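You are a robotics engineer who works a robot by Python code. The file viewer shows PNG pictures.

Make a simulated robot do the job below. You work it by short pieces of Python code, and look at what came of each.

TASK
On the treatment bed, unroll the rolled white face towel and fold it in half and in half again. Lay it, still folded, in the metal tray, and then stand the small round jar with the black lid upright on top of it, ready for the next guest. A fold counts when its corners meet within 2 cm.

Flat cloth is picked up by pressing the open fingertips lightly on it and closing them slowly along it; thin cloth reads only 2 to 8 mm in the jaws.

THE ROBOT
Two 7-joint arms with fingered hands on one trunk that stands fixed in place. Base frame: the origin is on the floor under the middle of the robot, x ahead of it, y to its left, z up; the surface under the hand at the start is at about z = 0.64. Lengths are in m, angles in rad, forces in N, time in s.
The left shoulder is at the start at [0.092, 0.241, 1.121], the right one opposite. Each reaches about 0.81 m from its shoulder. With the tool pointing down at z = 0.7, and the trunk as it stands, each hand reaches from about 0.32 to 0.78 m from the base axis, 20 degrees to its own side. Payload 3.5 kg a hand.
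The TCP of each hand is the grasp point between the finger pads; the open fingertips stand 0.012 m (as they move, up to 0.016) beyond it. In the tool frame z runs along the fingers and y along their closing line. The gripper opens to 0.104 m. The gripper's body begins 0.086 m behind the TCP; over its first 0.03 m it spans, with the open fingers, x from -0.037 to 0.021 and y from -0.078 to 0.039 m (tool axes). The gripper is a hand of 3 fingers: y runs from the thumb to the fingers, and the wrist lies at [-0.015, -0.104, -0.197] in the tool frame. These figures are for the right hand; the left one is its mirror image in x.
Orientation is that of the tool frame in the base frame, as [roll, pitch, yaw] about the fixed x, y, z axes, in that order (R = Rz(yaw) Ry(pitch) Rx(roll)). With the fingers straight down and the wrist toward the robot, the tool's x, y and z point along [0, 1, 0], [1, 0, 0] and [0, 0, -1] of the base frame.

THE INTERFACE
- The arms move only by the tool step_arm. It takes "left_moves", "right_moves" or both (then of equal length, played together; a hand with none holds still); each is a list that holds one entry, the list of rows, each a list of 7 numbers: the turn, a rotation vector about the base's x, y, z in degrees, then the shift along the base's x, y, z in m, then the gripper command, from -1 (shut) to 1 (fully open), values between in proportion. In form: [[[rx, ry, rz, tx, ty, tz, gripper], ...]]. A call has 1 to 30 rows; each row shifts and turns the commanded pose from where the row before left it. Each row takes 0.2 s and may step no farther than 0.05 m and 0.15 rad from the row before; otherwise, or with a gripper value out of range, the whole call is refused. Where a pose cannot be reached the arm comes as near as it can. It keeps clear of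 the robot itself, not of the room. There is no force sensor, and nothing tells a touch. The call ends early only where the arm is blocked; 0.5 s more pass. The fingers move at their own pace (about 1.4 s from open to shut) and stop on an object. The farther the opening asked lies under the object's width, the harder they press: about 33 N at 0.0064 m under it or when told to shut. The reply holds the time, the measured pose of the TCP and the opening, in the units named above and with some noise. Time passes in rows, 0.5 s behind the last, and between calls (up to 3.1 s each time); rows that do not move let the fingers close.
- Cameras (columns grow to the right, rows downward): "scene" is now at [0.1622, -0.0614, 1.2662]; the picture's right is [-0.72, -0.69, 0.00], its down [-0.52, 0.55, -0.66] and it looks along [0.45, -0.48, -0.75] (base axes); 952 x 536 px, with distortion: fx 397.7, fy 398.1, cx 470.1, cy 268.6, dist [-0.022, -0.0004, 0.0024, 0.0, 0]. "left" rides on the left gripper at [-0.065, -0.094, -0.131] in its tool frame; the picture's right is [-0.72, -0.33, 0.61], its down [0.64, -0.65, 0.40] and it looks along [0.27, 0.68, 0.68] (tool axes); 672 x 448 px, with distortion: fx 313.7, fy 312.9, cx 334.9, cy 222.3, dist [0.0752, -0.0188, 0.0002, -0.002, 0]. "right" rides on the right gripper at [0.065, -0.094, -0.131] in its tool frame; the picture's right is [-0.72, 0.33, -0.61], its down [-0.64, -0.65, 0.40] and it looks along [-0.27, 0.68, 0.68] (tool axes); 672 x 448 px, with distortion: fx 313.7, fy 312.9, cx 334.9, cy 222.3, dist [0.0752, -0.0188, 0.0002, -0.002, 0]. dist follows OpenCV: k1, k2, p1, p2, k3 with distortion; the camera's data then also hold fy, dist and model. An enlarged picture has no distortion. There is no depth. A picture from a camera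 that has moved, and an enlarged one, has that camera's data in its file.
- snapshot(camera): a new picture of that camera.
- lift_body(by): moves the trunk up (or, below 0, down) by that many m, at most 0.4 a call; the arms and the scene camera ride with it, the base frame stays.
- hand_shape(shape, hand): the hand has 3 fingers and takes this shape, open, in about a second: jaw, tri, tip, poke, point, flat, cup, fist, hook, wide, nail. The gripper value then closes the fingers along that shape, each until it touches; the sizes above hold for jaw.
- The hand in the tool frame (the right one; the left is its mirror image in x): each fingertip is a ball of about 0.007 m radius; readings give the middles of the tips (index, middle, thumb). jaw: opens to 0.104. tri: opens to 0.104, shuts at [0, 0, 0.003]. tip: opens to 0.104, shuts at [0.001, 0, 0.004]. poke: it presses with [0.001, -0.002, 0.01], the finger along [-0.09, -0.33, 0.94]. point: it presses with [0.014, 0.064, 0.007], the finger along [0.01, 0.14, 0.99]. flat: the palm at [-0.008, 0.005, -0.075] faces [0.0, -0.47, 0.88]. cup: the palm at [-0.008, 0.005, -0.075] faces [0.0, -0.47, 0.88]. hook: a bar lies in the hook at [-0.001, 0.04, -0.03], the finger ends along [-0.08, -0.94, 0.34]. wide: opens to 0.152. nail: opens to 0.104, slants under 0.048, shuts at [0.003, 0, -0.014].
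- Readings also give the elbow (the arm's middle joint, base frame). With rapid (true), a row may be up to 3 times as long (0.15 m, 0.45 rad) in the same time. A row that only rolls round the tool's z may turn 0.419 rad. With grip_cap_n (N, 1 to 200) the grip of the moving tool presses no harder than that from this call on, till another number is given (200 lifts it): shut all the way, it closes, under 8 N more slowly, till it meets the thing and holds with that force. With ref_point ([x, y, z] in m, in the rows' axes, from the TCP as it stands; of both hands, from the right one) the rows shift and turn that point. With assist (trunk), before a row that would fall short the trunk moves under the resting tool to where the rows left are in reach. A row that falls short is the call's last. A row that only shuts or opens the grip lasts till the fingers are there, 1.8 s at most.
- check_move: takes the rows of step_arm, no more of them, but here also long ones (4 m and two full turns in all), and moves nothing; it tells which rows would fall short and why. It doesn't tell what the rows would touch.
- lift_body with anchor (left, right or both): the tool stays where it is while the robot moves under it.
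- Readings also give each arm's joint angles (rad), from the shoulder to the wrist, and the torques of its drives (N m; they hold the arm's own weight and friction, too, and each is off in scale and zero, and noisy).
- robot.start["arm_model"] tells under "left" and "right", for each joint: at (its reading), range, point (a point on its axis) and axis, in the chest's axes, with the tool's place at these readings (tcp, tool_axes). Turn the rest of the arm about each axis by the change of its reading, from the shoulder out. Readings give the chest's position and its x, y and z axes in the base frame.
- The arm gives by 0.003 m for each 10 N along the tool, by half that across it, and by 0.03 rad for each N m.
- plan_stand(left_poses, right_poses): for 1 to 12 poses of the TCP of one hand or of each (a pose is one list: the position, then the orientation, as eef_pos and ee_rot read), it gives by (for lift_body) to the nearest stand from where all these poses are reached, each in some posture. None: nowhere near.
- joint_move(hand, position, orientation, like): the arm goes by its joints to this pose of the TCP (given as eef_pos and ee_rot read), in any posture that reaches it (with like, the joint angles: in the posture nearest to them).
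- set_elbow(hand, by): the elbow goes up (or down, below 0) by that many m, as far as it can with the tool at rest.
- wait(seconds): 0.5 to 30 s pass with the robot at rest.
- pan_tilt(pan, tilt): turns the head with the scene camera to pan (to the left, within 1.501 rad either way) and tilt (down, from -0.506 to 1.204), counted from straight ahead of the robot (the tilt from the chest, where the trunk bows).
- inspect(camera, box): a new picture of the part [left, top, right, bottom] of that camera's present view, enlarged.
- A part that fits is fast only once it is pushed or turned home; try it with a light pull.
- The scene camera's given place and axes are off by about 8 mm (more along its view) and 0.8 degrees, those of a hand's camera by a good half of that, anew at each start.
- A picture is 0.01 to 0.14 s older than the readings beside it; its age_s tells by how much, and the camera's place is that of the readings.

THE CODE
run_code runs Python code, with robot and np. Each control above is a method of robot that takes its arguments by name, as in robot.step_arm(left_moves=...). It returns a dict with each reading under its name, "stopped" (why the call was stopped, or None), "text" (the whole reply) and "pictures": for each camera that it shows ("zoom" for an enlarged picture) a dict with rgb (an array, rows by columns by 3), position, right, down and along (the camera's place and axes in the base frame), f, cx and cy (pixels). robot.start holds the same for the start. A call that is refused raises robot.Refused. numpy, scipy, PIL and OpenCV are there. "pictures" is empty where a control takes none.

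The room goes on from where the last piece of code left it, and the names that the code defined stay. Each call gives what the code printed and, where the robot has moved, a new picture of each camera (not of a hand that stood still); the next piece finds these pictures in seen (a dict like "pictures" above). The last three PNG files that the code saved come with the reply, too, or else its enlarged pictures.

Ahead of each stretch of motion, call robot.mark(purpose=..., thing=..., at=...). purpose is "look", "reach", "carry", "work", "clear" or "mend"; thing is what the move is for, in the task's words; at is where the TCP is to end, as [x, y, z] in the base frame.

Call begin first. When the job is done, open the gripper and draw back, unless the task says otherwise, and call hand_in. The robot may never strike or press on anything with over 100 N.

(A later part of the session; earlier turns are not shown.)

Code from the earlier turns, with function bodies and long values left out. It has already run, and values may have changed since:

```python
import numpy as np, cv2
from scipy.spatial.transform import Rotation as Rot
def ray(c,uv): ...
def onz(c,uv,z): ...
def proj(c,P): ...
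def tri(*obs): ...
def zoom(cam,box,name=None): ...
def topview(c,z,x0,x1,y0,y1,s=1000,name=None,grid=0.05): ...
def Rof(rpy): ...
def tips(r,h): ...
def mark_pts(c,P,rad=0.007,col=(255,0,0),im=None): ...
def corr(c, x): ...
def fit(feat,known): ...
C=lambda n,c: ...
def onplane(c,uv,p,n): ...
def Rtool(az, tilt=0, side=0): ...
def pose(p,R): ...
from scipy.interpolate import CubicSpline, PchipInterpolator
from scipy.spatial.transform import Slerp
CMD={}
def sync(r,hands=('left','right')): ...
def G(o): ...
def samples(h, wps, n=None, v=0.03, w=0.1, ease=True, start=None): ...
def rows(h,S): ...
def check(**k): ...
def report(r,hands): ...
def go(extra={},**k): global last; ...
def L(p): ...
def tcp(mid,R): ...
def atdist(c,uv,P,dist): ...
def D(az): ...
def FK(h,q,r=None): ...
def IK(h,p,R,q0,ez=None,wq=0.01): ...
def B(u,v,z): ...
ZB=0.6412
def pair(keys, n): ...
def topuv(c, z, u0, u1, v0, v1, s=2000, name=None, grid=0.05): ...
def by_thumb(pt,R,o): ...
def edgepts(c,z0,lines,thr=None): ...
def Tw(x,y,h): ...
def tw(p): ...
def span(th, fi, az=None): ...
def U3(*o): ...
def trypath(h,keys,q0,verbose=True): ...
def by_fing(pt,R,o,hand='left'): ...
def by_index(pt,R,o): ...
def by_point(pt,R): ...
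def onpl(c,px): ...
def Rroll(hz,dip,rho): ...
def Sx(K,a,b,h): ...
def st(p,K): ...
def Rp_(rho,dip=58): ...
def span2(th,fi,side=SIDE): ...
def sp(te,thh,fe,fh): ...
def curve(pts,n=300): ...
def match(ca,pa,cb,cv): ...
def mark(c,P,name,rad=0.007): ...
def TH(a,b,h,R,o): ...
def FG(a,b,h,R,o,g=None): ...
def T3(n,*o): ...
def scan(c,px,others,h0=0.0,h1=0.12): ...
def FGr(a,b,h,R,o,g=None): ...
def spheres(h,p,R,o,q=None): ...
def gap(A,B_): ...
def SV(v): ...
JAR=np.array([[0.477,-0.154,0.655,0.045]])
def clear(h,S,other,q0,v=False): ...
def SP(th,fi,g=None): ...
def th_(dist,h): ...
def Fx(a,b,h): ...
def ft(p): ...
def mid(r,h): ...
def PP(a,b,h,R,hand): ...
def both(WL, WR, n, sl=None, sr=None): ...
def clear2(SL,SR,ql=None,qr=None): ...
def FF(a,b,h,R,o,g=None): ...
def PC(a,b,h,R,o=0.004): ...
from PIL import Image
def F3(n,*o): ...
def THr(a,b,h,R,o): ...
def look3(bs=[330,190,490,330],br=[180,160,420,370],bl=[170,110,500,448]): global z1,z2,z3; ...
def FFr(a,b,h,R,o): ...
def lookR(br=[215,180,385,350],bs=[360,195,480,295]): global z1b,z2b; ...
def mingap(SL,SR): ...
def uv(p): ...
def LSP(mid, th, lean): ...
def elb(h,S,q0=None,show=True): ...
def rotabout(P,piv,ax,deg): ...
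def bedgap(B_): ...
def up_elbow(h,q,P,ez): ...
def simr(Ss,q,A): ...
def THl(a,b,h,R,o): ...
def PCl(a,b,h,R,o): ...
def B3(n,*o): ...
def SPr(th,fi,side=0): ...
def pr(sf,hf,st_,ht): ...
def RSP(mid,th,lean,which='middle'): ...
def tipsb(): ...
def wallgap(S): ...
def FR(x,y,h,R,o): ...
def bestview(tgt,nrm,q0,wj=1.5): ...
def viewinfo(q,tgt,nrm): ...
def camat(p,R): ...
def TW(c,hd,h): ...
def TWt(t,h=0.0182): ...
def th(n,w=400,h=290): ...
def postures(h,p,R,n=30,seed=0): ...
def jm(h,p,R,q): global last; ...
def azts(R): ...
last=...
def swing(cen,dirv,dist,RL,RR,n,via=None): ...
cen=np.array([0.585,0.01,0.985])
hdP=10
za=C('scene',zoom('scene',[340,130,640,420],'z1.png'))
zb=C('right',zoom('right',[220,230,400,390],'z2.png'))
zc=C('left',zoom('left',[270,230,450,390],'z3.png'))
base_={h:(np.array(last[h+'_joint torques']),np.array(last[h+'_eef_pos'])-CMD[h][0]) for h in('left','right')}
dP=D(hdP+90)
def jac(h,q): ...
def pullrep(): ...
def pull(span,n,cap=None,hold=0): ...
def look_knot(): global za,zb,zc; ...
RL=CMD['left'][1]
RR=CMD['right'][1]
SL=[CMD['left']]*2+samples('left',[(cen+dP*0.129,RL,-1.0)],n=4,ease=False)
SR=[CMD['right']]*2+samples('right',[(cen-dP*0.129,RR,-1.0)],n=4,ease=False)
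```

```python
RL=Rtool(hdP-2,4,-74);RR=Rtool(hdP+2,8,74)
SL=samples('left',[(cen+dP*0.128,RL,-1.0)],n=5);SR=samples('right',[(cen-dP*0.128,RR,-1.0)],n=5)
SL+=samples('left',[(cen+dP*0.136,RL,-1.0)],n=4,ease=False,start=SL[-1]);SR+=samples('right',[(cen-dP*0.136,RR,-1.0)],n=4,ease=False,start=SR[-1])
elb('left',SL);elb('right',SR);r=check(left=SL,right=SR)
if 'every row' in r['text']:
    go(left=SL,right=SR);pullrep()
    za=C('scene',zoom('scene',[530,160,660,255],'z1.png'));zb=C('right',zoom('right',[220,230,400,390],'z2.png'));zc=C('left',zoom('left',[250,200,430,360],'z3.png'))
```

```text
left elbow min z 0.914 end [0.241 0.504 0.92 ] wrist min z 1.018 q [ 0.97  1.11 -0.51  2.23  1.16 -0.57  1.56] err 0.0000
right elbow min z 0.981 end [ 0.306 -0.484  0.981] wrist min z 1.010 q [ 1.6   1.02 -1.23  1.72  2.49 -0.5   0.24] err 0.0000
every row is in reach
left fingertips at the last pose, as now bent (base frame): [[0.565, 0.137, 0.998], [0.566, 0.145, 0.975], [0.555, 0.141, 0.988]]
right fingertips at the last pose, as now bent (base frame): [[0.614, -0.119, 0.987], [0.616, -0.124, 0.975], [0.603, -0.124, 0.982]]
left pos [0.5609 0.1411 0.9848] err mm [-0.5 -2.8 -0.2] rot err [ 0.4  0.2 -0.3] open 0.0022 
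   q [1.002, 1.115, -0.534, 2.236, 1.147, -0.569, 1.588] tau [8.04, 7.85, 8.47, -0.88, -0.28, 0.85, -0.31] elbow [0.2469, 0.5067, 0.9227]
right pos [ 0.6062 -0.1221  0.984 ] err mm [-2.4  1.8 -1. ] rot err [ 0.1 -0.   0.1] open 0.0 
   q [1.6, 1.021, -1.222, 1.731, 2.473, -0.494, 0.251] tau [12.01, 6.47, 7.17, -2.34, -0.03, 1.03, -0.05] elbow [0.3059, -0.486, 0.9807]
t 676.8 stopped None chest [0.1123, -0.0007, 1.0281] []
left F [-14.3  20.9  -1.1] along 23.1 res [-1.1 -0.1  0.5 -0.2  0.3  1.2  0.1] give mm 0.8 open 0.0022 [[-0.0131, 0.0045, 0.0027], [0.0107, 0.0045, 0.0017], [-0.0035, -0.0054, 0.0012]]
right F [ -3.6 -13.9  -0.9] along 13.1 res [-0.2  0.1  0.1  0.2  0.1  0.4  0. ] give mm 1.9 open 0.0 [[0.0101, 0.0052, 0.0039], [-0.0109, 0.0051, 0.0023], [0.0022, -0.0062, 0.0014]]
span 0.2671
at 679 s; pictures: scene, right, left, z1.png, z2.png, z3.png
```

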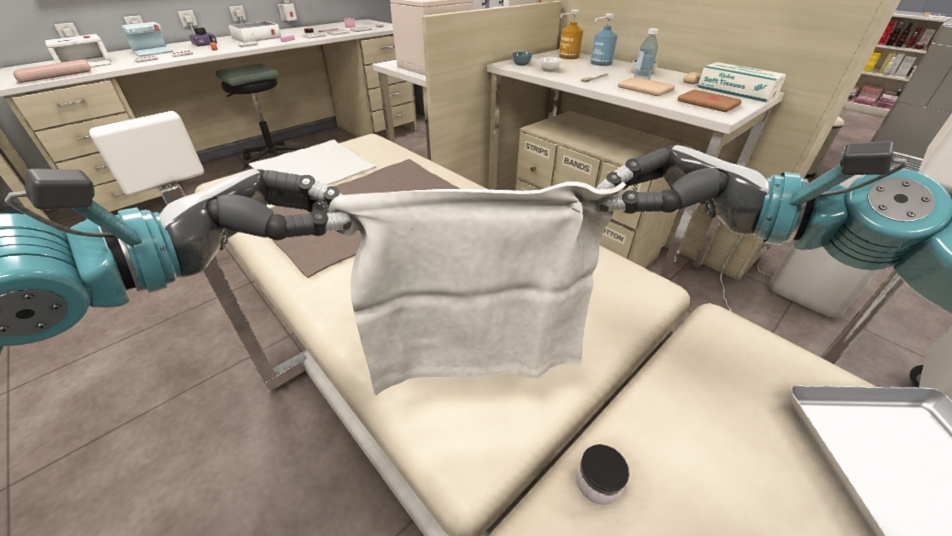

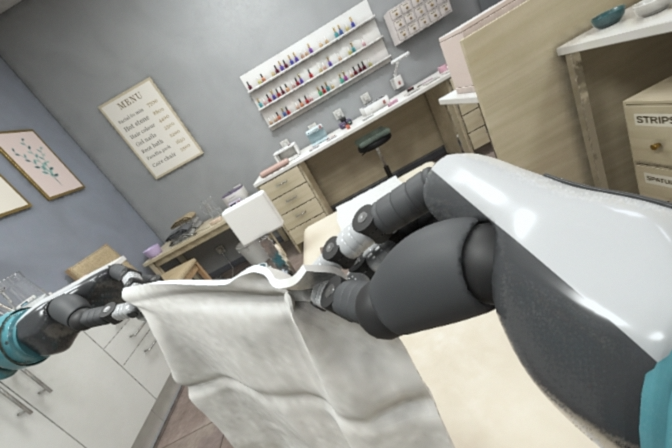

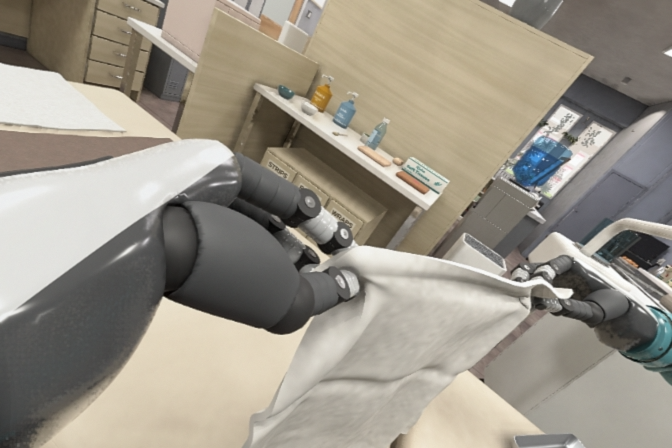

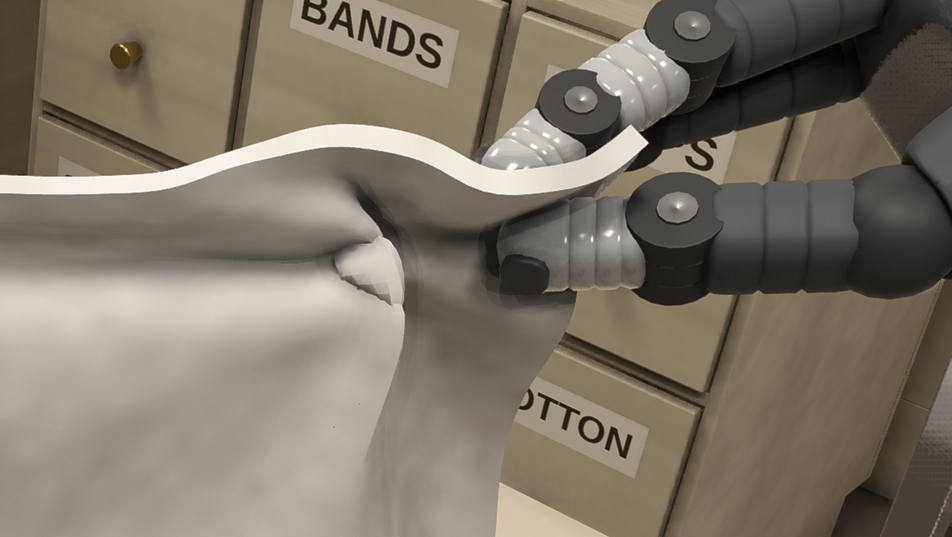

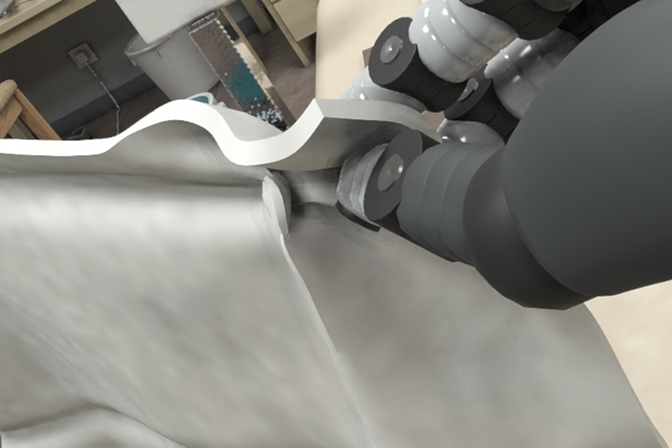

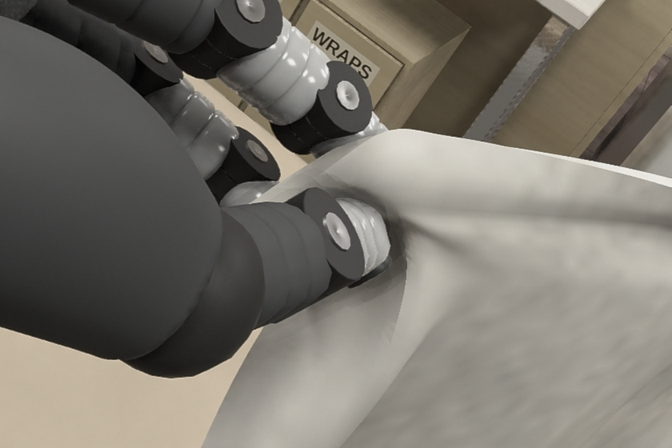

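```python
tau13={h:np.array(last[h+'_joint torques']) for h in('left','right')}
pull(0.283,4)
za=C('scene',zoom('scene',[530,160,660,255],'z1.png'));zb=C('right',zoom('right',[220,230,400,390],'z2.png'));zc=C('left',zoom('left',[250,200,430,360],'z3.png'))
```

```text
left pos [0.5607 0.1455 0.9858] err mm [ 0.3 -3.9  0.8] rot err [ 0.4  0.2 -0.4] open 0.0021 
   q [0.997, 1.133, -0.532, 2.231, 1.176, -0.552, 1.566] tau [7.69, 8.87, 8.97, -1.96, -0.49, 0.68, -0.3] elbow [0.2409, 0.5071, 0.9277]
right pos [ 0.6057 -0.1243  0.9839] err mm [-3.9  5.1 -1.1] rot err [ 0.  -0.1  0.3] open 0.0 
   q [1.593, 1.026, -1.213, 1.726, 2.478, -0.506, 0.243] tau [11.34, 8.21, 7.8, -3.71, -0.07, 1.24, -0.1] elbow [0.3085, -0.4863, 0.9789]
t 684.6 stopped None chest [0.1123, -0.0006, 1.0281] []
left F [-14.7  24.6  -1.3] along 26.8 res [-1.4 -0.2  0.7 -0.2  0.3  1.3  0.1] give mm 1.9 open 0.0021 [[-0.0067, 0.0068, 0.0042], [0.0107, 0.0045, 0.0017], [-0.001, -0.0047, 0.0008]]
right F [ -3.  -17.6  -1.2] along 16.8 res [-0.8  0.   0.6  0.2  0.2  0.4 -0. ] give mm 5.3 open 0.0 [[0.0072, 0.0057, 0.0037], [-0.0108, 0.005, 0.0024], [0.0003, -0.0053, 0.0011]]
span 0.2735
at 687 s; pictures: scene, right, left, z1.png, z2.png, z3.png
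```

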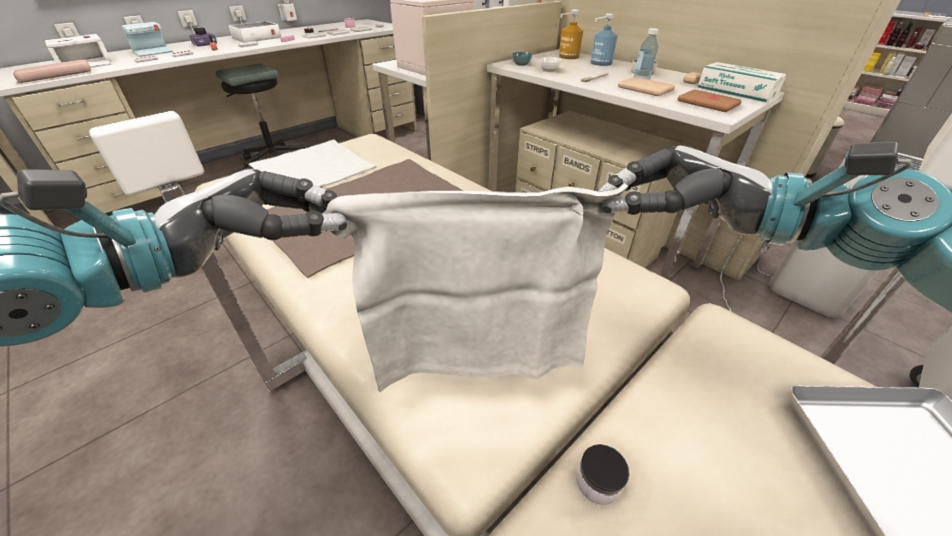

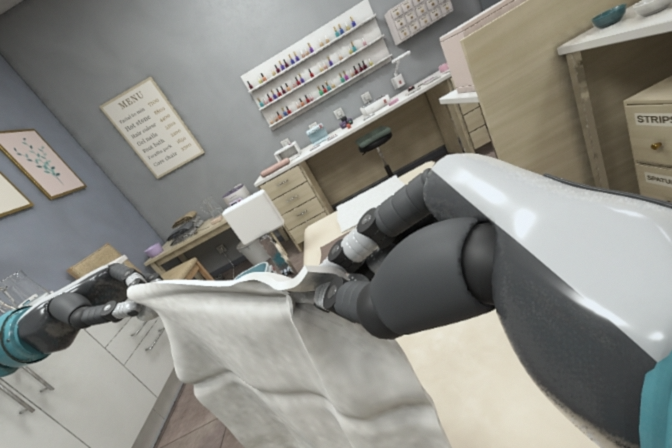

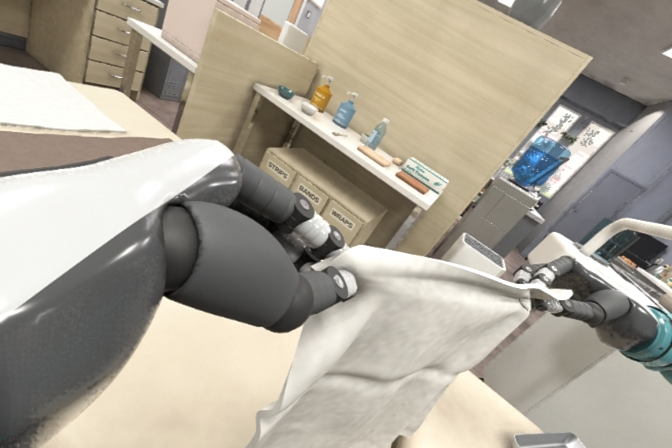

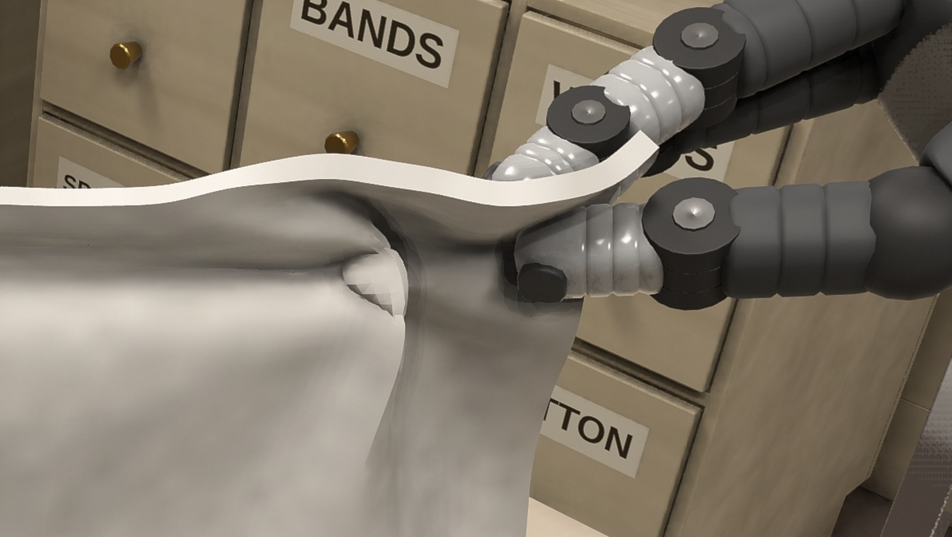

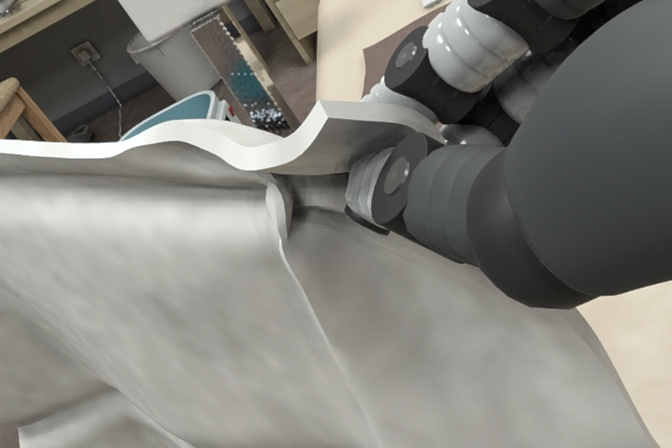

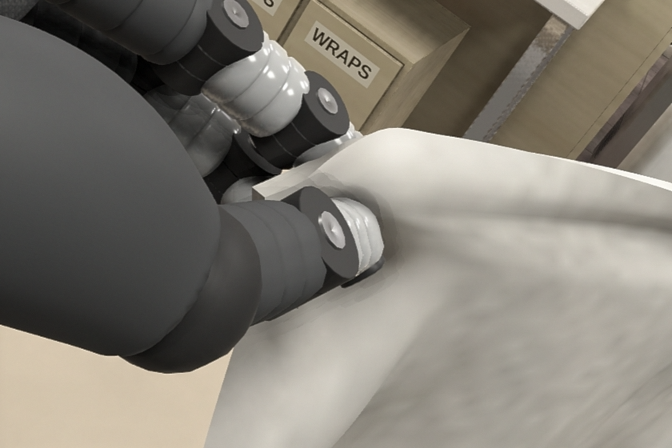

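```python
pull(0.299,4,cap=33)
za=C('scene',zoom('scene',[530,160,660,255],'z1.png'));zb=C('right',zoom('right',[220,230,400,390],'z2.png'));zc=C('left',zoom('left',[250,200,430,360],'z3.png'))
```

```text
left pos [0.5585 0.1503 0.9849] err mm [-0.5 -6.9 -0.1] rot err [ 0.1  0.2 -0.5] open 0.0001 
   q [0.983, 1.161, -0.527, 2.229, 1.215, -0.525, 1.539] tau [8.48, 10.33, 9.78, -3.75, -0.94, 0.27, -0.26] elbow [0.2329, 0.5114, 0.9335]
right pos [ 0.6068 -0.128   0.9838] err mm [-4.2  9.2 -1.2] rot err [ 0.2 -0.1  0.4] open 0.0 
   q [1.58, 1.028, -1.194, 1.714, 2.492, -0.527, 0.227] tau [11.8, 12.31, 7.76, -6.21, -0.44, 1.86, -0.12] elbow [0.3077, -0.4856, 0.9776]
t 690.7 stopped None chest [0.1124, -0.0007, 1.028] []
left F [-14.3  29.9  -0.2] along 31.9 res [-1.  -0.2  0.6 -0.1  0.2  0.9  0.1] give mm 4.8 open 0.0001 [[-0.007, 0.0079, 0.0052], [0.0138, 0.0039, 0.002], [-0.001, -0.0047, 0.0008]]
right F [ -2.8 -26.2  -1.3] along 25.3 res [-0.2  0.2  0.1  0.4  0.1  0.6 -0. ] give mm 9.4 open 0.0 [[0.0069, 0.0049, 0.0048], [-0.0073, 0.0042, 0.0041], [0.0021, -0.0064, 0.003]]
span 0.2825
at 693 s; pictures: scene, right, left, z1.png, z2.png, z3.png
```

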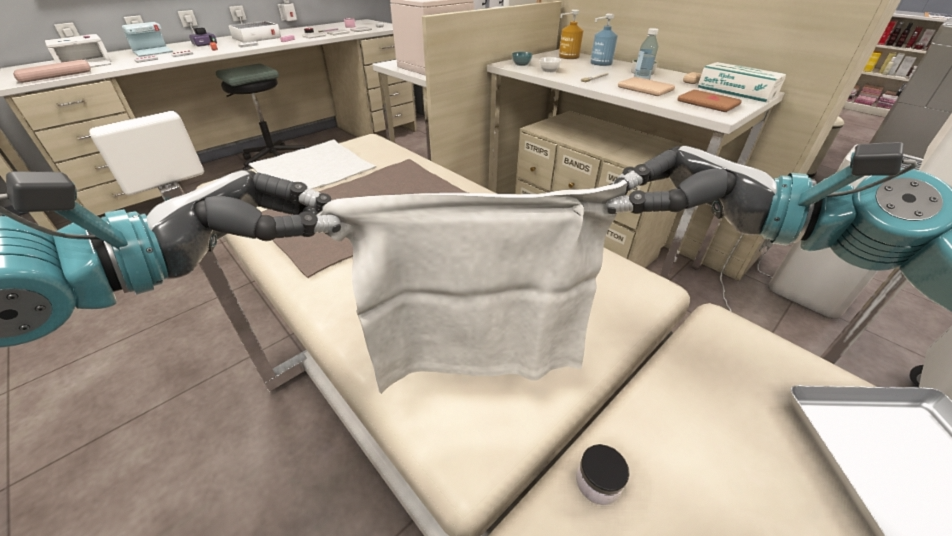

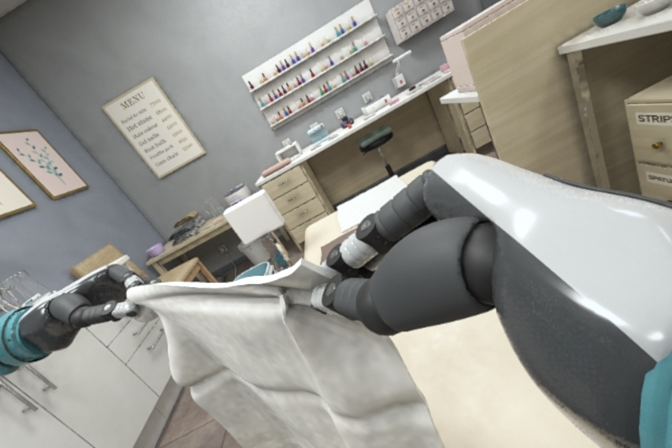

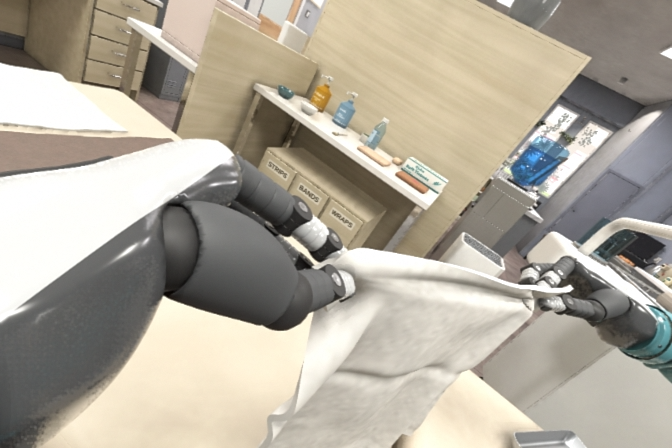

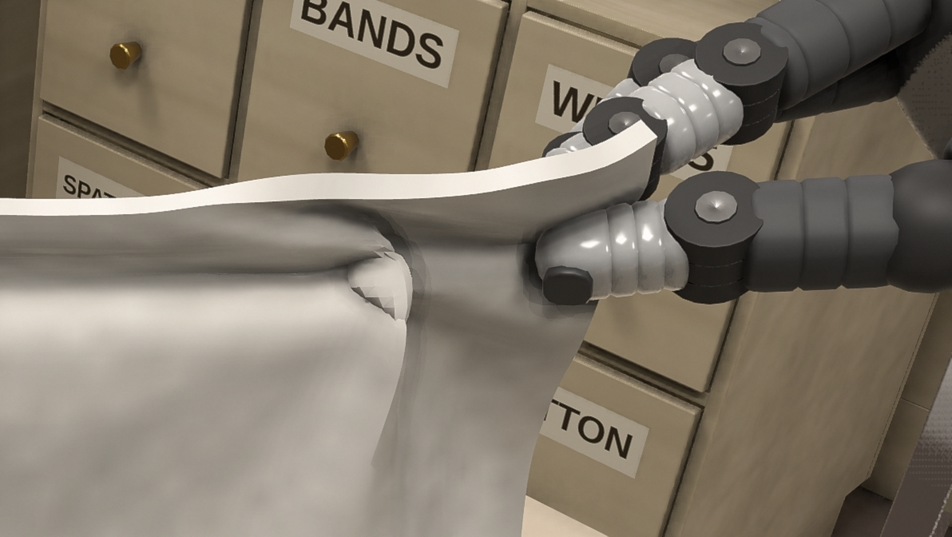

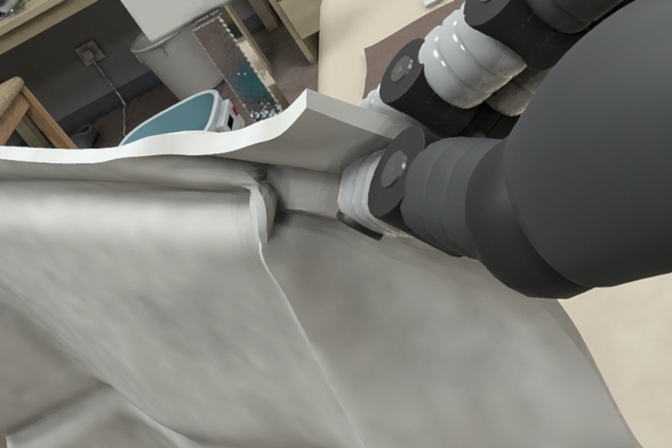

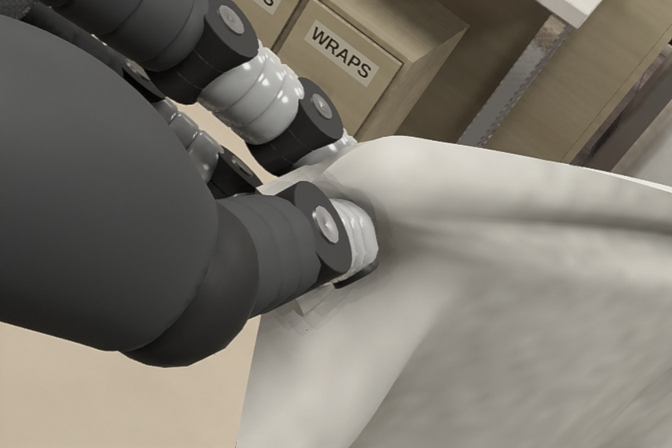

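```python
ka=C('scene',zoom('scene',[562,192,602,224]));kb=C('right',zoom('right',[268,272,318,322]));kc=C('left',zoom('left',[505,280,560,325]))
for k_,nm in((ka,'z1.png'),(kb,'z2.png'),(kc,'z3.png')):
    a=k_['rgb'].astype(float);lo,hi=np.percentile(a,[3,97]);Image.fromarray(np.clip((a-lo)/(hi-lo)*255,0,255).astype(np.uint8)).save(nm)
```

```text
at 698 s; pictures: z1.png, z2.png, z3.png
```

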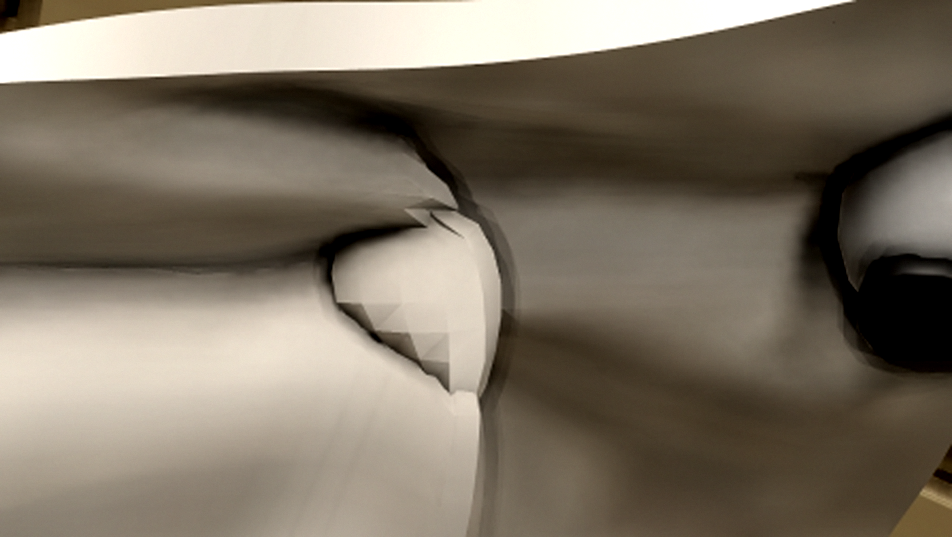

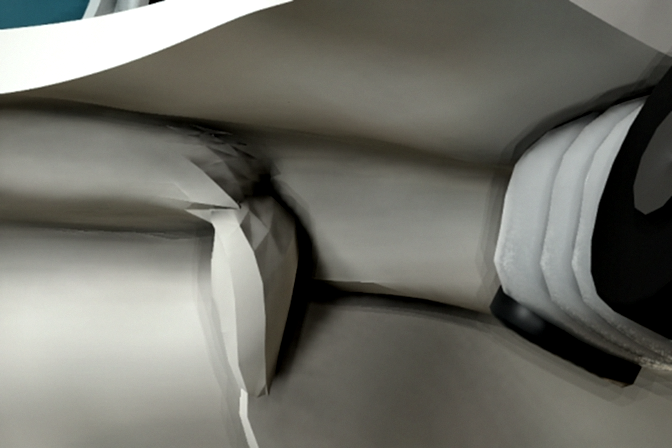

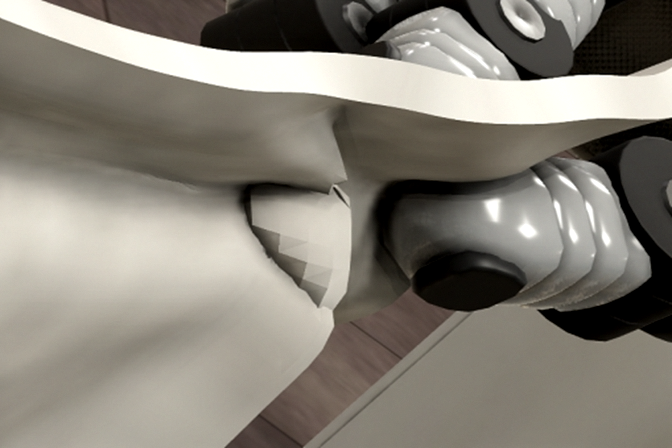

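```python
pR=np.array(last['right_eef_pos']);ex=-dP;en=-D(hdP)
def kk(n,*o):
    P,er=tri(*o);d=P-pR;print(n,'right %.4f front %.4f up %.4f'%(d@ex,d@en,d[2]),er);return P
kk('left end',(ka,(333,265)),(kc,(250,197)))
kk('lower end',(ka,(470,398)),(kb,(255,397)),(kc,(325,310)))
kk('lower end sr',(ka,(470,398)),(kb,(255,397)))
kk('upper end',(ka,(450,210)),(kb,(235,208)),(kc,(340,190)))
kk('upper end sr',(ka,(450,210)),(kb,(235,208)))
kk('rim',(ka,(484,300)),(kb,(232,295)))
kk('rim right',(ka,(499,295)),(kb,(264,297)))
kk('tail foot',(ka,(508,313)),(kb,(312,288)))
kk('nail',(ka,(915,310)),(kb,(555,335)),(kc,(468,282)))
print([np.round([(t-pR)@ex,(t-pR)@en,(t-pR)[2]],4) for t in tips(last,'right')])
```

```text
left end right -0.0446 front 0.0038 up -0.0017 [0.0009, 0.0009]
lower end right -0.0380 front 0.0133 up -0.0059 [0.0003, 0.0017, 0.0017]
lower end sr right -0.0378 front 0.0129 up -0.0051 [0.0008, 0.0008]
upper end right -0.0383 front 0.0061 up 0.0042 [0.0002, 0.0019, 0.0022]
upper end sr right -0.0382 front 0.0053 up 0.0049 [0.0008, 0.0008]
rim right -0.0371 front 0.0103 up 0.0013 [0.0012, 0.0012]
rim right right -0.0355 front 0.0092 up 0.0005 [0.0008, 0.0008]
tail foot right -0.0338 front 0.0072 up -0.0017 [0.0014, 0.0014]
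nail right -0.0076 front 0.0128 up -0.0017 [0.0003, 0.0019, 0.0018]
[array([-0.0067, -0.0038,  0.006 ]), array([-0.0022, -0.0052, -0.0075]), array([-0.0032,  0.0066,  0.0003])]
at 698 s; pictures: none, as the robot has not moved
```

```python
robot.mark(purpose='mend',thing='white face towel: ease the pull',at=[float(x) for x in cen-dP*0.118])
pull(0.240,7)
RL=Rtool(4,12,-48);RR=Rtool(4,4,70)
SL,SR=swing(np.array([0.585,0.035,0.955]),[0.0,0.26,0.966],0.232,RL,RR,14)
ez1,_=elb('left',SL);ez2,_=elb('right',SR);mg=mingap(SL,SR);r=check(left=SL,right=SR)
za=C('scene',zoom('scene',[530,160,660,255],'z1.png'));zb=C('right',zoom('right',[220,230,400,390],'z2.png'));zc=C('left',zoom('left',[250,200,430,360],'z3.png'))
```

```text
left pos [0.5631 0.1275 0.9851] err mm [-1.1 -0.7  0.1] rot err [ 0.3  0.1 -0.1] open 0.0001 
   q [1.019, 1.052, -0.541, 2.236, 1.08, -0.618, 1.628] tau [8.81, 4.72, 6.83, 1.17, -0.09, 0.9, -0.28] elbow [0.2559, 0.4958, 0.9138]
right pos [ 0.6066 -0.1089  0.9851] err mm [ 0.8 -0.7  0.1] rot err [-0.1 -0.  -0.2] open 0.0 
   q [1.613, 1.007, -1.239, 1.754, 2.424, -0.454, 0.304] tau [12.68, 1.36, 7.04, 0.77, 0.34, 0.58, 0.0] elbow [0.3105, -0.4817, 0.9807]
t 700.8 stopped None chest [0.1122, -0.0007, 1.0281] []
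left F [-9.5  9.  -1.2] along 10.5 res [-0.5  0.   0.1 -0.1  0.   0.7  0.1] give mm -1.4 open 0.0001 [[-0.007, 0.0079, 0.0052], [0.0138, 0.0039, 0.002], [-0.001, -0.0047, 0.0008]]
right F [-3.3 -3.1  0.2] along 2.5 res [-0.1  0.1 -0.   0.2  0.   0.3 -0. ] give mm -1.2 open 0.0 [[0.0069, 0.0034, 0.0045], [-0.0073, 0.0042, 0.0041], [0.0013, -0.0076, 0.0028]]
span 0.2404
left elbow min z 0.915 end [0.372 0.421 0.992] wrist min z 1.021 q [ 1.68  0.71 -0.78  2.07  1.06 -1.25  1.5 ] err 0.0000
right elbow min z 0.964 end [ 0.373 -0.422  0.997] wrist min z 0.889 q [ 1.83  0.73 -1.95  1.89  2.46  0.28  0.31] err 0.0000
gap 0.190 jar 0.132
every row is in reach
left fingertips at the last pose, as now bent (base frame): [[0.593, 0.057, 1.071], [0.59, 0.073, 1.057], [0.581, 0.063, 1.067]]
right fingertips at the last pose, as now bent (base frame): [[0.588, 0.012, 0.848], [0.589, 0.005, 0.836], [0.578, 0.007, 0.842]]
at 705 s; pictures: scene, right, left, z1.png, z2.png, z3.png
```

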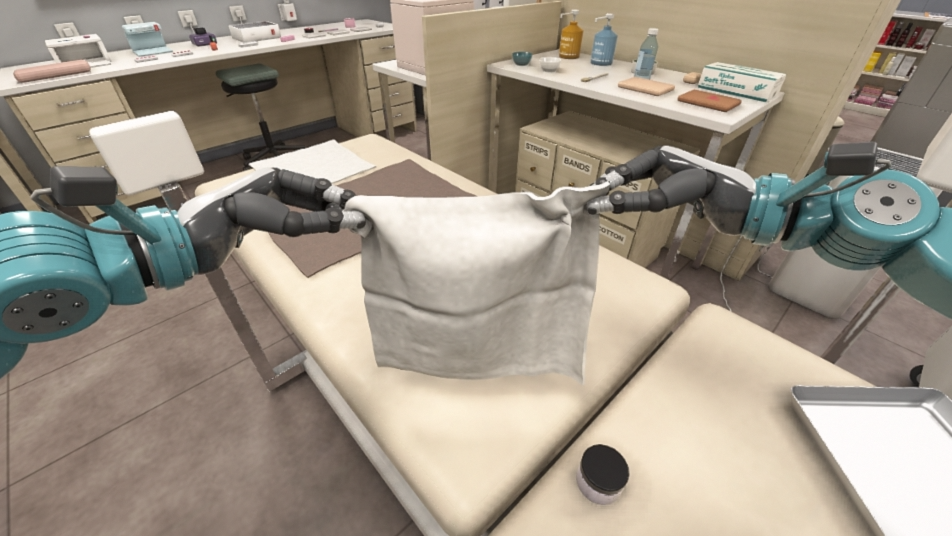

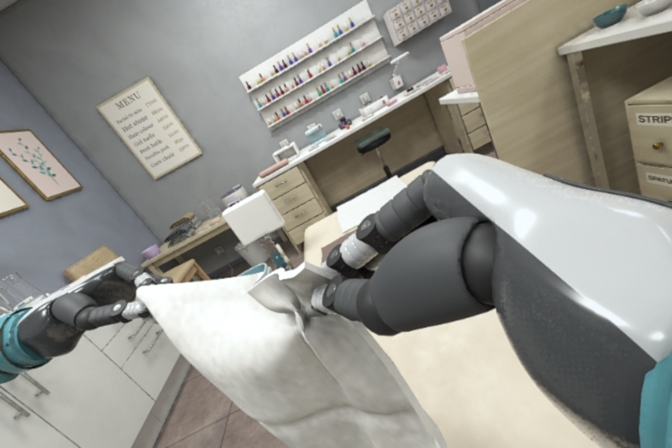

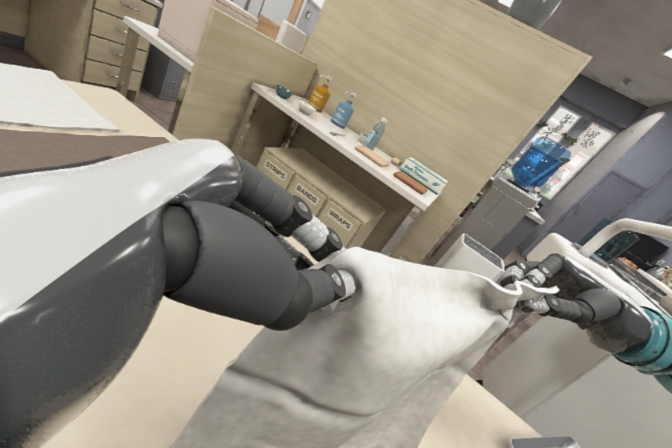

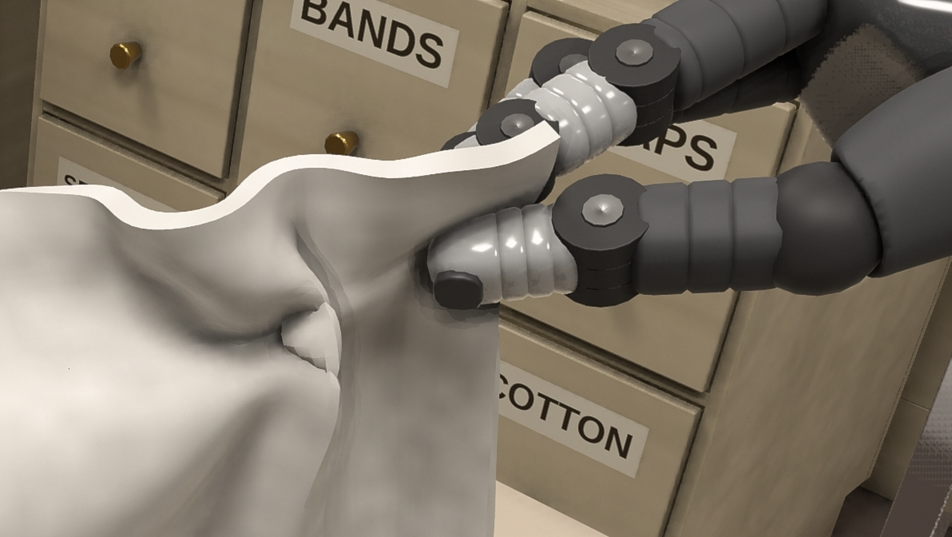

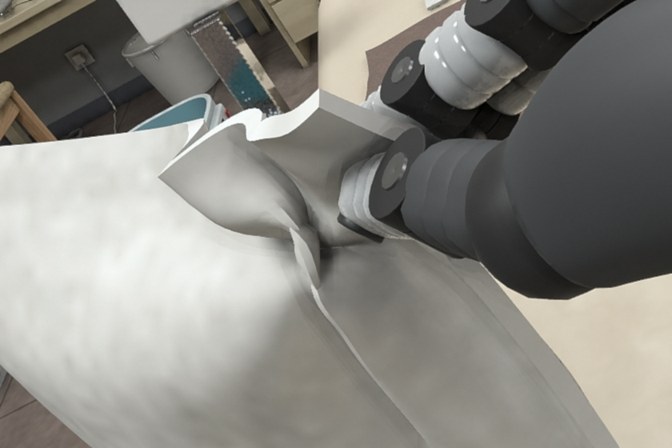

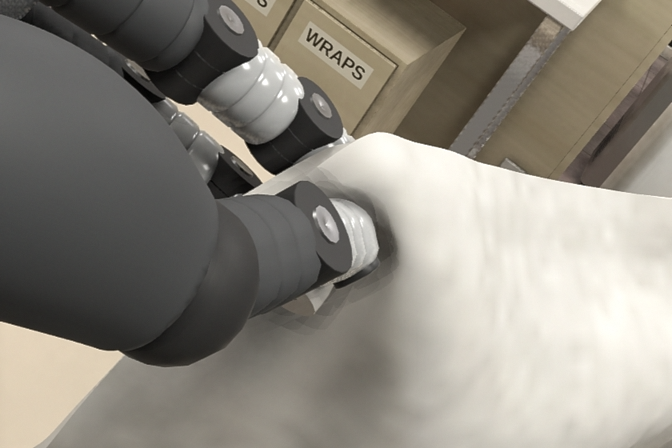

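```python
print(JAR)
sc=C('scene',robot.snapshot(camera='scene')['pictures']['scene'])
a=topuv(sc,ZB,-0.15,0.55,-0.10,0.50,s=1400,name='t.png',grid=0.05)
z1=zoom('scene',[370,400,580,536],'z1.png')
```

```text
[[ 0.477 -0.154  0.655  0.045]]
at 705 s; pictures: t.png, z1.png
```

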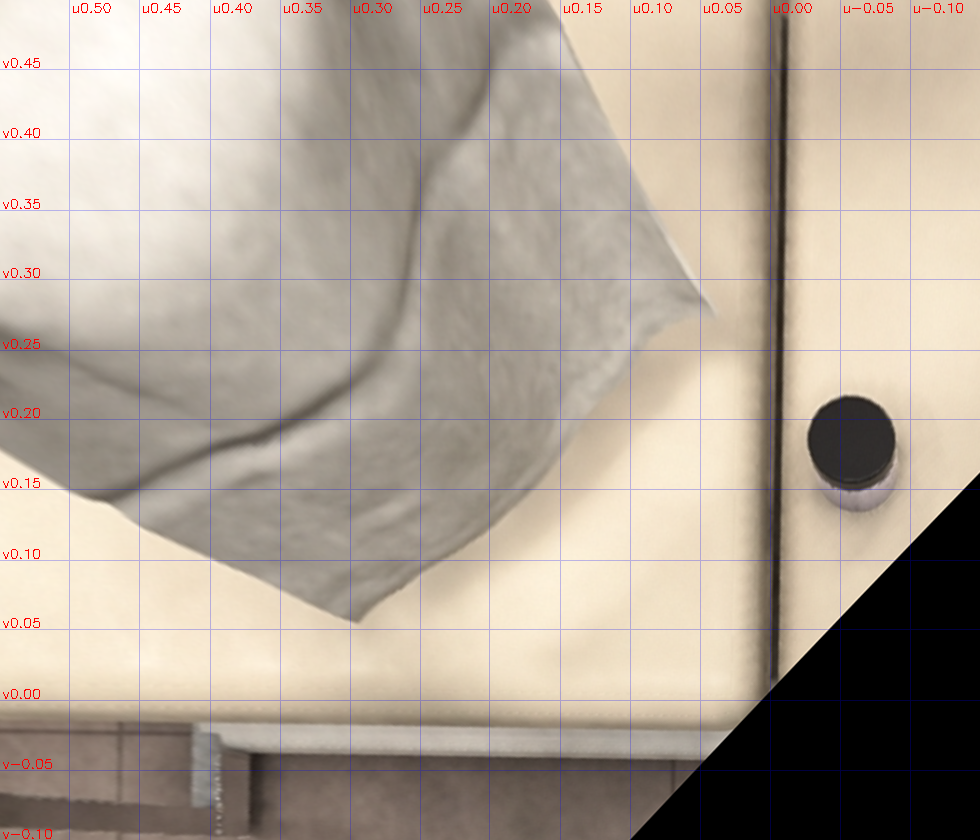

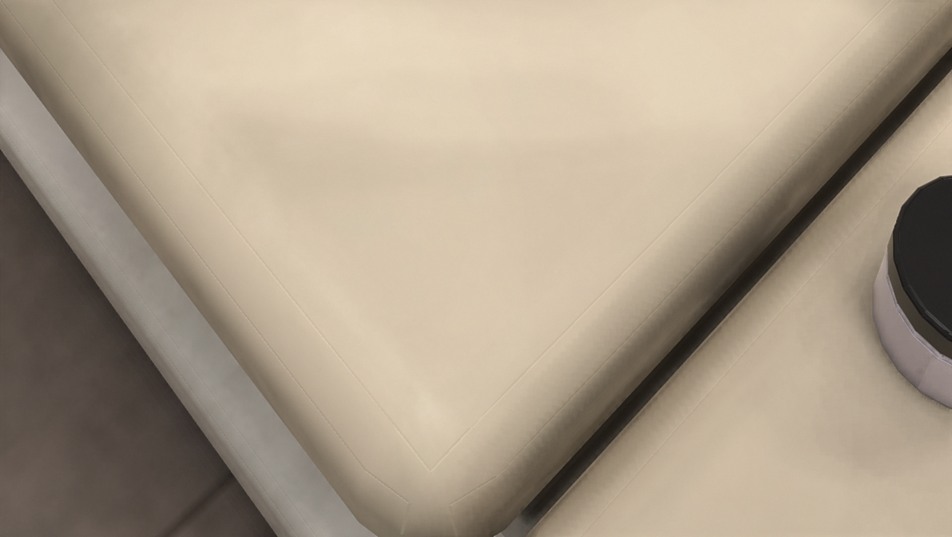

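```python
z1c=C('scene',z1);print('flat corner',uv(onz(z1c,(430,470),ZB)),uv(onz(z1c,(50,3),ZB)),uv(onz(z1c,(890,3),ZB)))
def two(keys,n=None,v=0.03,w=0.10,start=None):
    # keys: ((pl,Rl,gl),(pr,Rr,gr)); centre / heading / distance are interpolated, so the spacing stays right
    K=[start or (CMD['left'],CMD['right'])]+list(keys)
    c=np.array([(a[0]+b[0])/2 for a,b in K]);d=np.array([a[0]-b[0] for a,b in K])
    q=np.stack([np.unwrap(np.arctan2(d[:,1],d[:,0])),np.hypot(d[:,0],d[:,1]),d[:,2]],1)
    RL_=Rot.from_matrix([a[1] for a,b in K]);RR_=Rot.from_matrix([b[1] for a,b in K])
    dl=np.linalg.norm(np.diff([a[0] for a,b in K],axis=0),axis=1);dr=np.linalg.norm(np.diff([b[0] for a,b in K],axis=0),axis=1)
    dt=np.max([dl/v,dr/v,(RL_[1:]*RL_[:-1].inv()).magnitude()/w,(RR_[1:]*RR_[:-1].inv()).magnitude()/w,0.3+0*dl],0);t=np.r_[0,np.cumsum(dt)]
    n=n or int(np.ceil(t[-1]*1.22))
    uu=np.linspace(0,1,2001);sp=np.minimum(1,np.minimum(uu,1-uu)/0.18+0.05);cc=np.r_[0,np.cumsum((sp[1:]+sp[:-1])/2)]
    tt=np.clip(np.interp(np.arange(1,n+1)/n,uu,cc/cc[-1])*t[-1],0,t[-1])
    f=(lambda Y:PchipInterpolator(t,Y)(tt)) if len(K)>2 else (lambda Y:Y[0]+np.outer(tt/t[-1],Y[1]-Y[0]))
    Cc=f(c);Q=f(q);RLs=Slerp(t,RL_)(tt).as_matrix();RRs=Slerp(t,RR_)(tt).as_matrix()
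    gl=np.interp(tt,t,[a[2] for a,b in K]);gr=np.interp(tt,t,[b[2] for a,b in K])
    h=np.stack([np.cos(Q[:,0])*Q[:,1],np.sin(Q[:,0])*Q[:,1],Q[:,2]],1)/2
    return [(Cc[i]+h[i],RLs[i],float(gl[i])) for i in range(n)],[(Cc[i]-h[i],RRs[i],float(gr[i])) for i in range(n)]
def PB(u,v,h,az,ti,sd,g=-1.0): return (B(u,v,ZB+h),Rtool(az,ti,sd),g)
keys=[(PB(0.308,-0.005,0.305,-38,14,-38),PB(0.066,-0.005,0.300,-14,10,50)),
      (PB(0.308,0.045,0.255,-38,16,-30),PB(0.066,0.045,0.247,-15,8,47)),
      (PB(0.308,0.135,0.185,-37,20,-17),PB(0.066,0.145,0.160,-17,3,44)),
      (PB(0.305,0.190,0.130,-36,24,-8),PB(0.067,0.220,0.080,-19,-4,42))]
SL,SR=two(keys,v=0.028,w=0.10);print(len(SL))
ez1,_=elb('left',SL);ez2,_=elb('right',SR);mg=mingap(SL,SR);r=check(left=SL,right=SR)
```

```text
flat corner [0.0265 0.0032 0.    ] [0.2516 0.0058 0.    ] [0.0224 0.2474 0.    ]
26
left elbow min z 0.878 end [0.381 0.335 0.878] wrist min z 0.905 q [ 1.3   0.39 -0.81  1.14  1.24 -0.72 -0.29] err 0.0000
right elbow min z 0.878 end [ 0.314 -0.436  0.878] wrist min z 0.865 q [ 1.18  0.79 -1.22  1.93  0.44 -0.89  1.89] err 0.0089
gap 0.211 jar 0.083
right hand would fall short: row 8, 9, 10, 11, 12 (row 8: joint 3, 4, 5 at its end (1 is at the shoulder); short by 0.021 m and 0.07 rad; another posture of the arm reaches the last pose; with assist the robot looks for a place from which the rows are in reach)
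left fingertips at the last pose, as now bent (base frame): [[0.756, 0.078, 0.772], [0.765, 0.098, 0.77], [0.75, 0.091, 0.77]]
right fingertips at the last pose, as now bent (base frame): [[0.616, -0.095, 0.722], [0.612, -0.106, 0.714], [0.604, -0.097, 0.72]]
at 705 s; pictures: scene
```

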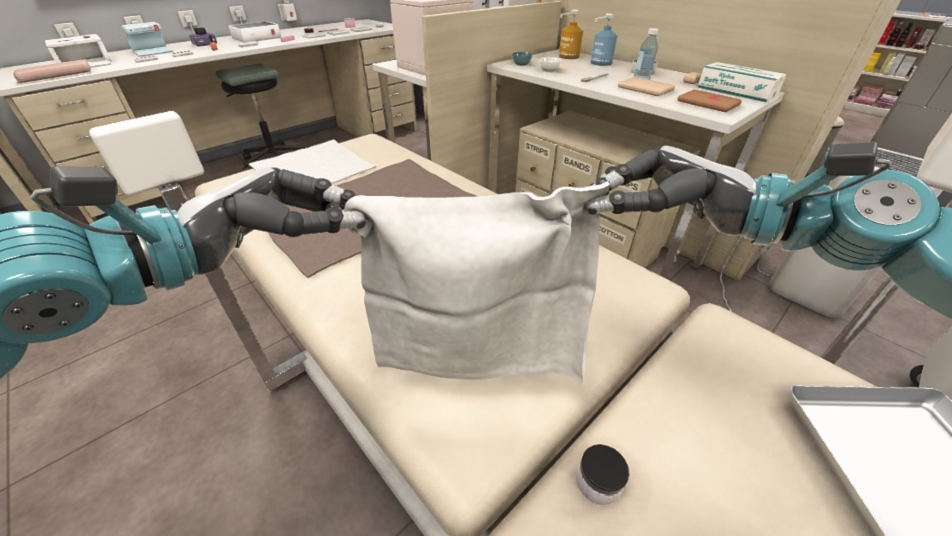

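```python
for (v0,h0,az,ti,sd) in [(0.0,0.285,5,-5,45),(0.01,0.28,0,-10,50),(0.01,0.28,10,-10,35),(0.0,0.285,-10,-15,60)]:
    keys=[(PB(0.308,v0-0.008,h0+0.005,-38,14,-38),PB(0.066,v0,h0,az,ti,sd)),
      (PB(0.308,0.050,0.245,-38,16,-30),PB(0.066,0.055,0.238,az-3,ti,sd-2)),
      (PB(0.308,0.130,0.180,-37,20,-17),PB(0.066,0.140,0.157,-12,-5,43)),
      (PB(0.305,0.185,0.125,-36,24,-8),PB(0.067,0.212,0.080,-19,-5,42))]
    SL,SR=two(keys,v=0.028,w=0.10);print(len(SL),v0,h0,az,ti,sd)
    q=np.array(last['right_joint angles']);Q=[]
    for s1 in SR: q,e_,el=IK('right',s1[0],s1[1],q);Q.append(q)
    Q=np.array(Q);print(Q.min(0).round(2),Q.max(0).round(2),q.round(2))
    r=robot.check_move(left_moves=[rows('left',SL)],right_moves=[rows('right',SR)]);print(r['text'][:160])
```

```text
25 0.0 0.285 5 -5 45
[ 1.64  0.1  -2.56  1.78  2.16 -0.43  0.25] [ 2.96  1.04 -1.27  2.37  2.85  0.6   0.86] [ 2.11  0.56 -2.56  1.9   2.85  0.59  0.26]
every row is in reach
left fingertips at the last pose, as now bent (base frame): [[0.752, 0.082, 0.767], [0.762, 0.101, 0.765], [0.746, 0.094, 0.765]]
right fi
24 0.01 0.28 0 -10 50
[ 1.55  0.63 -1.68  1.79  0.4  -1.07  0.34] [ 2.    1.04 -1.27  2.37  2.4  -0.21  2.29] [ 1.55  0.81 -1.68  1.94  0.4  -0.8   2.23]
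every row is in reach
left fingertips at the last pose, as now bent (base frame): [[0.752, 0.082, 0.766], [0.762, 0.101, 0.765], [0.746, 0.094, 0.764]]
right fi
24 0.01 0.28 10 -10 35
[ 1.64  0.53 -1.86  1.78  0.36 -0.89  0.34] [ 2.28  1.03 -1.27  2.25  2.4  -0.21  2.37] [ 1.69  0.79 -1.86  1.94  0.36 -0.76  2.37]
every row is in reach
left fingertips at the last pose, as now bent (base frame): [[0.752, 0.082, 0.766], [0.762, 0.101, 0.765], [0.746, 0.094, 0.764]]
right fi
25 0.0 0.285 -10 -15 60
[ 1.43  0.56 -1.6   1.79  0.42 -1.33  0.35] [ 1.9   1.05 -1.22  2.47  2.4  -0.21  2.55] [ 1.43  0.81 -1.53  1.94  0.42 -0.83  2.12]
every row is in reach
left fingertips at the last pose, as now bent (base frame): [[0.752, 0.082, 0.767], [0.762, 0.101, 0.765], [0.746, 0.094, 0.765]]
right fi
at 705 s; pictures: scene
```

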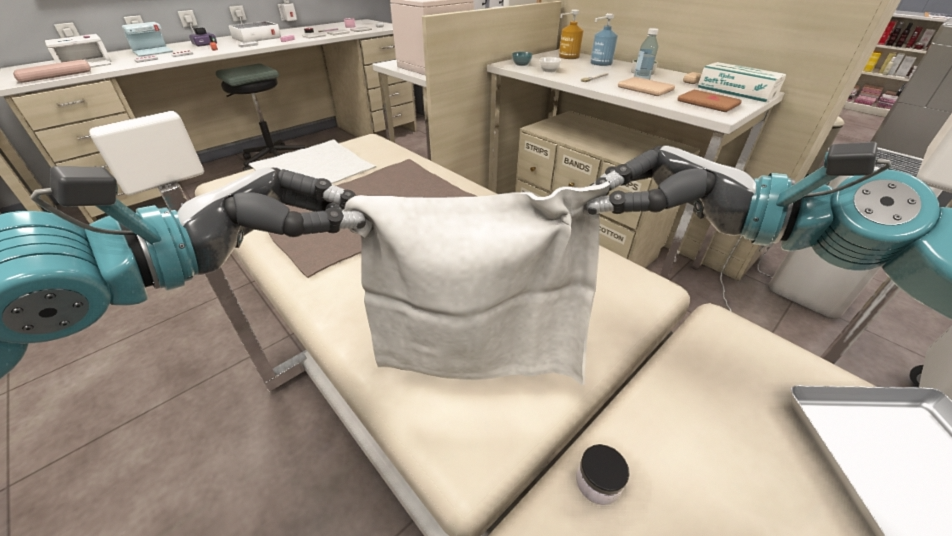

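```python
keys=[(PB(0.308,-0.012,0.303,-38,14,-38),PB(0.066,0.0,0.295,-5,-12,54)),
      (PB(0.308,0.030,0.255,-38,16,-31),PB(0.066,0.036,0.247,-8,-11,52)),
      (PB(0.308,0.120,0.182,-37,20,-18),PB(0.066,0.130,0.160,-14,-7,46)),
      (PB(0.306,0.170,0.130,-36,24,-9),PB(0.067,0.195,0.090,-19,-5,43))]
SL,SR=two(keys,v=0.026,w=0.10);print(len(SL))
ez1,_=elb('left',SL);ez2,qe=elb('right',SR);mg=mingap(SL,SR);r=check(left=SL,right=SR)
if 'every row' in r['text'] and qe[5]<0 and min(ez1,ez2)>0.78:
    robot.mark(purpose='mend',thing='white face towel: spread it on the bed',at=[float(x) for x in B(0.067,0.255,ZB+0.028)])
    go(left=SL,right=SR,extra=dict(grip_cap_n=7))
    sc=C('scene',zoom('scene',[290,190,650,500],'z1.png'))
    a=topuv(sc,ZB+0.003,-0.08,0.42,-0.08,0.36,s=1700,name='t.png',grid=0.05)
```

```text
25
left elbow min z 0.872 end [0.37  0.351 0.872] wrist min z 0.905 q [ 1.25  0.44 -0.78  1.22  1.26 -0.74 -0.28] err 0.0000
right elbow min z 0.937 end [ 0.344 -0.44   0.937] wrist min z 0.874 q [ 1.52  0.81 -1.64  2.    0.38 -0.86  2.25] err 0.0000
gap 0.210 jar 0.085
every row is in reach
left fingertips at the last pose, as now bent (base frame): [[0.742, 0.093, 0.772], [0.752, 0.112, 0.77], [0.736, 0.106, 0.77]]
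right fingertips at the last pose, as now bent (base frame): [[0.598, -0.078, 0.732], [0.594, -0.088, 0.724], [0.586, -0.079, 0.73]]
left pos [0.7401 0.1033 0.7722] err mm [ 0.2 -1.7  1. ] rot err [-0.1 -0.   0.2] open 0.0001 
   q [1.279, 0.464, -0.843, 1.227, 1.274, -0.705, -0.241] tau [14.11, 2.23, 6.38, 3.35, 0.3, 0.87, -0.27] elbow [0.3736, 0.3566, 0.8753]
right pos [ 0.5921 -0.0843  0.7313] err mm [ 0.3 -0.   0.1] rot err [ 0.1  0.1 -0.1] open 0.0 
   q [0.949, 0.688, -0.929, 2.009, 0.426, -1.044, 1.726] tau [9.69, 2.66, 5.52, 3.53, -0.4, 0.41, 0.01] elbow [0.2928, -0.4137, 0.833]
t 711.8 stopped None chest [0.1121, -0.0006, 1.0284] []
at 712 s; pictures: scene, right, left, z1.png, t.png
```

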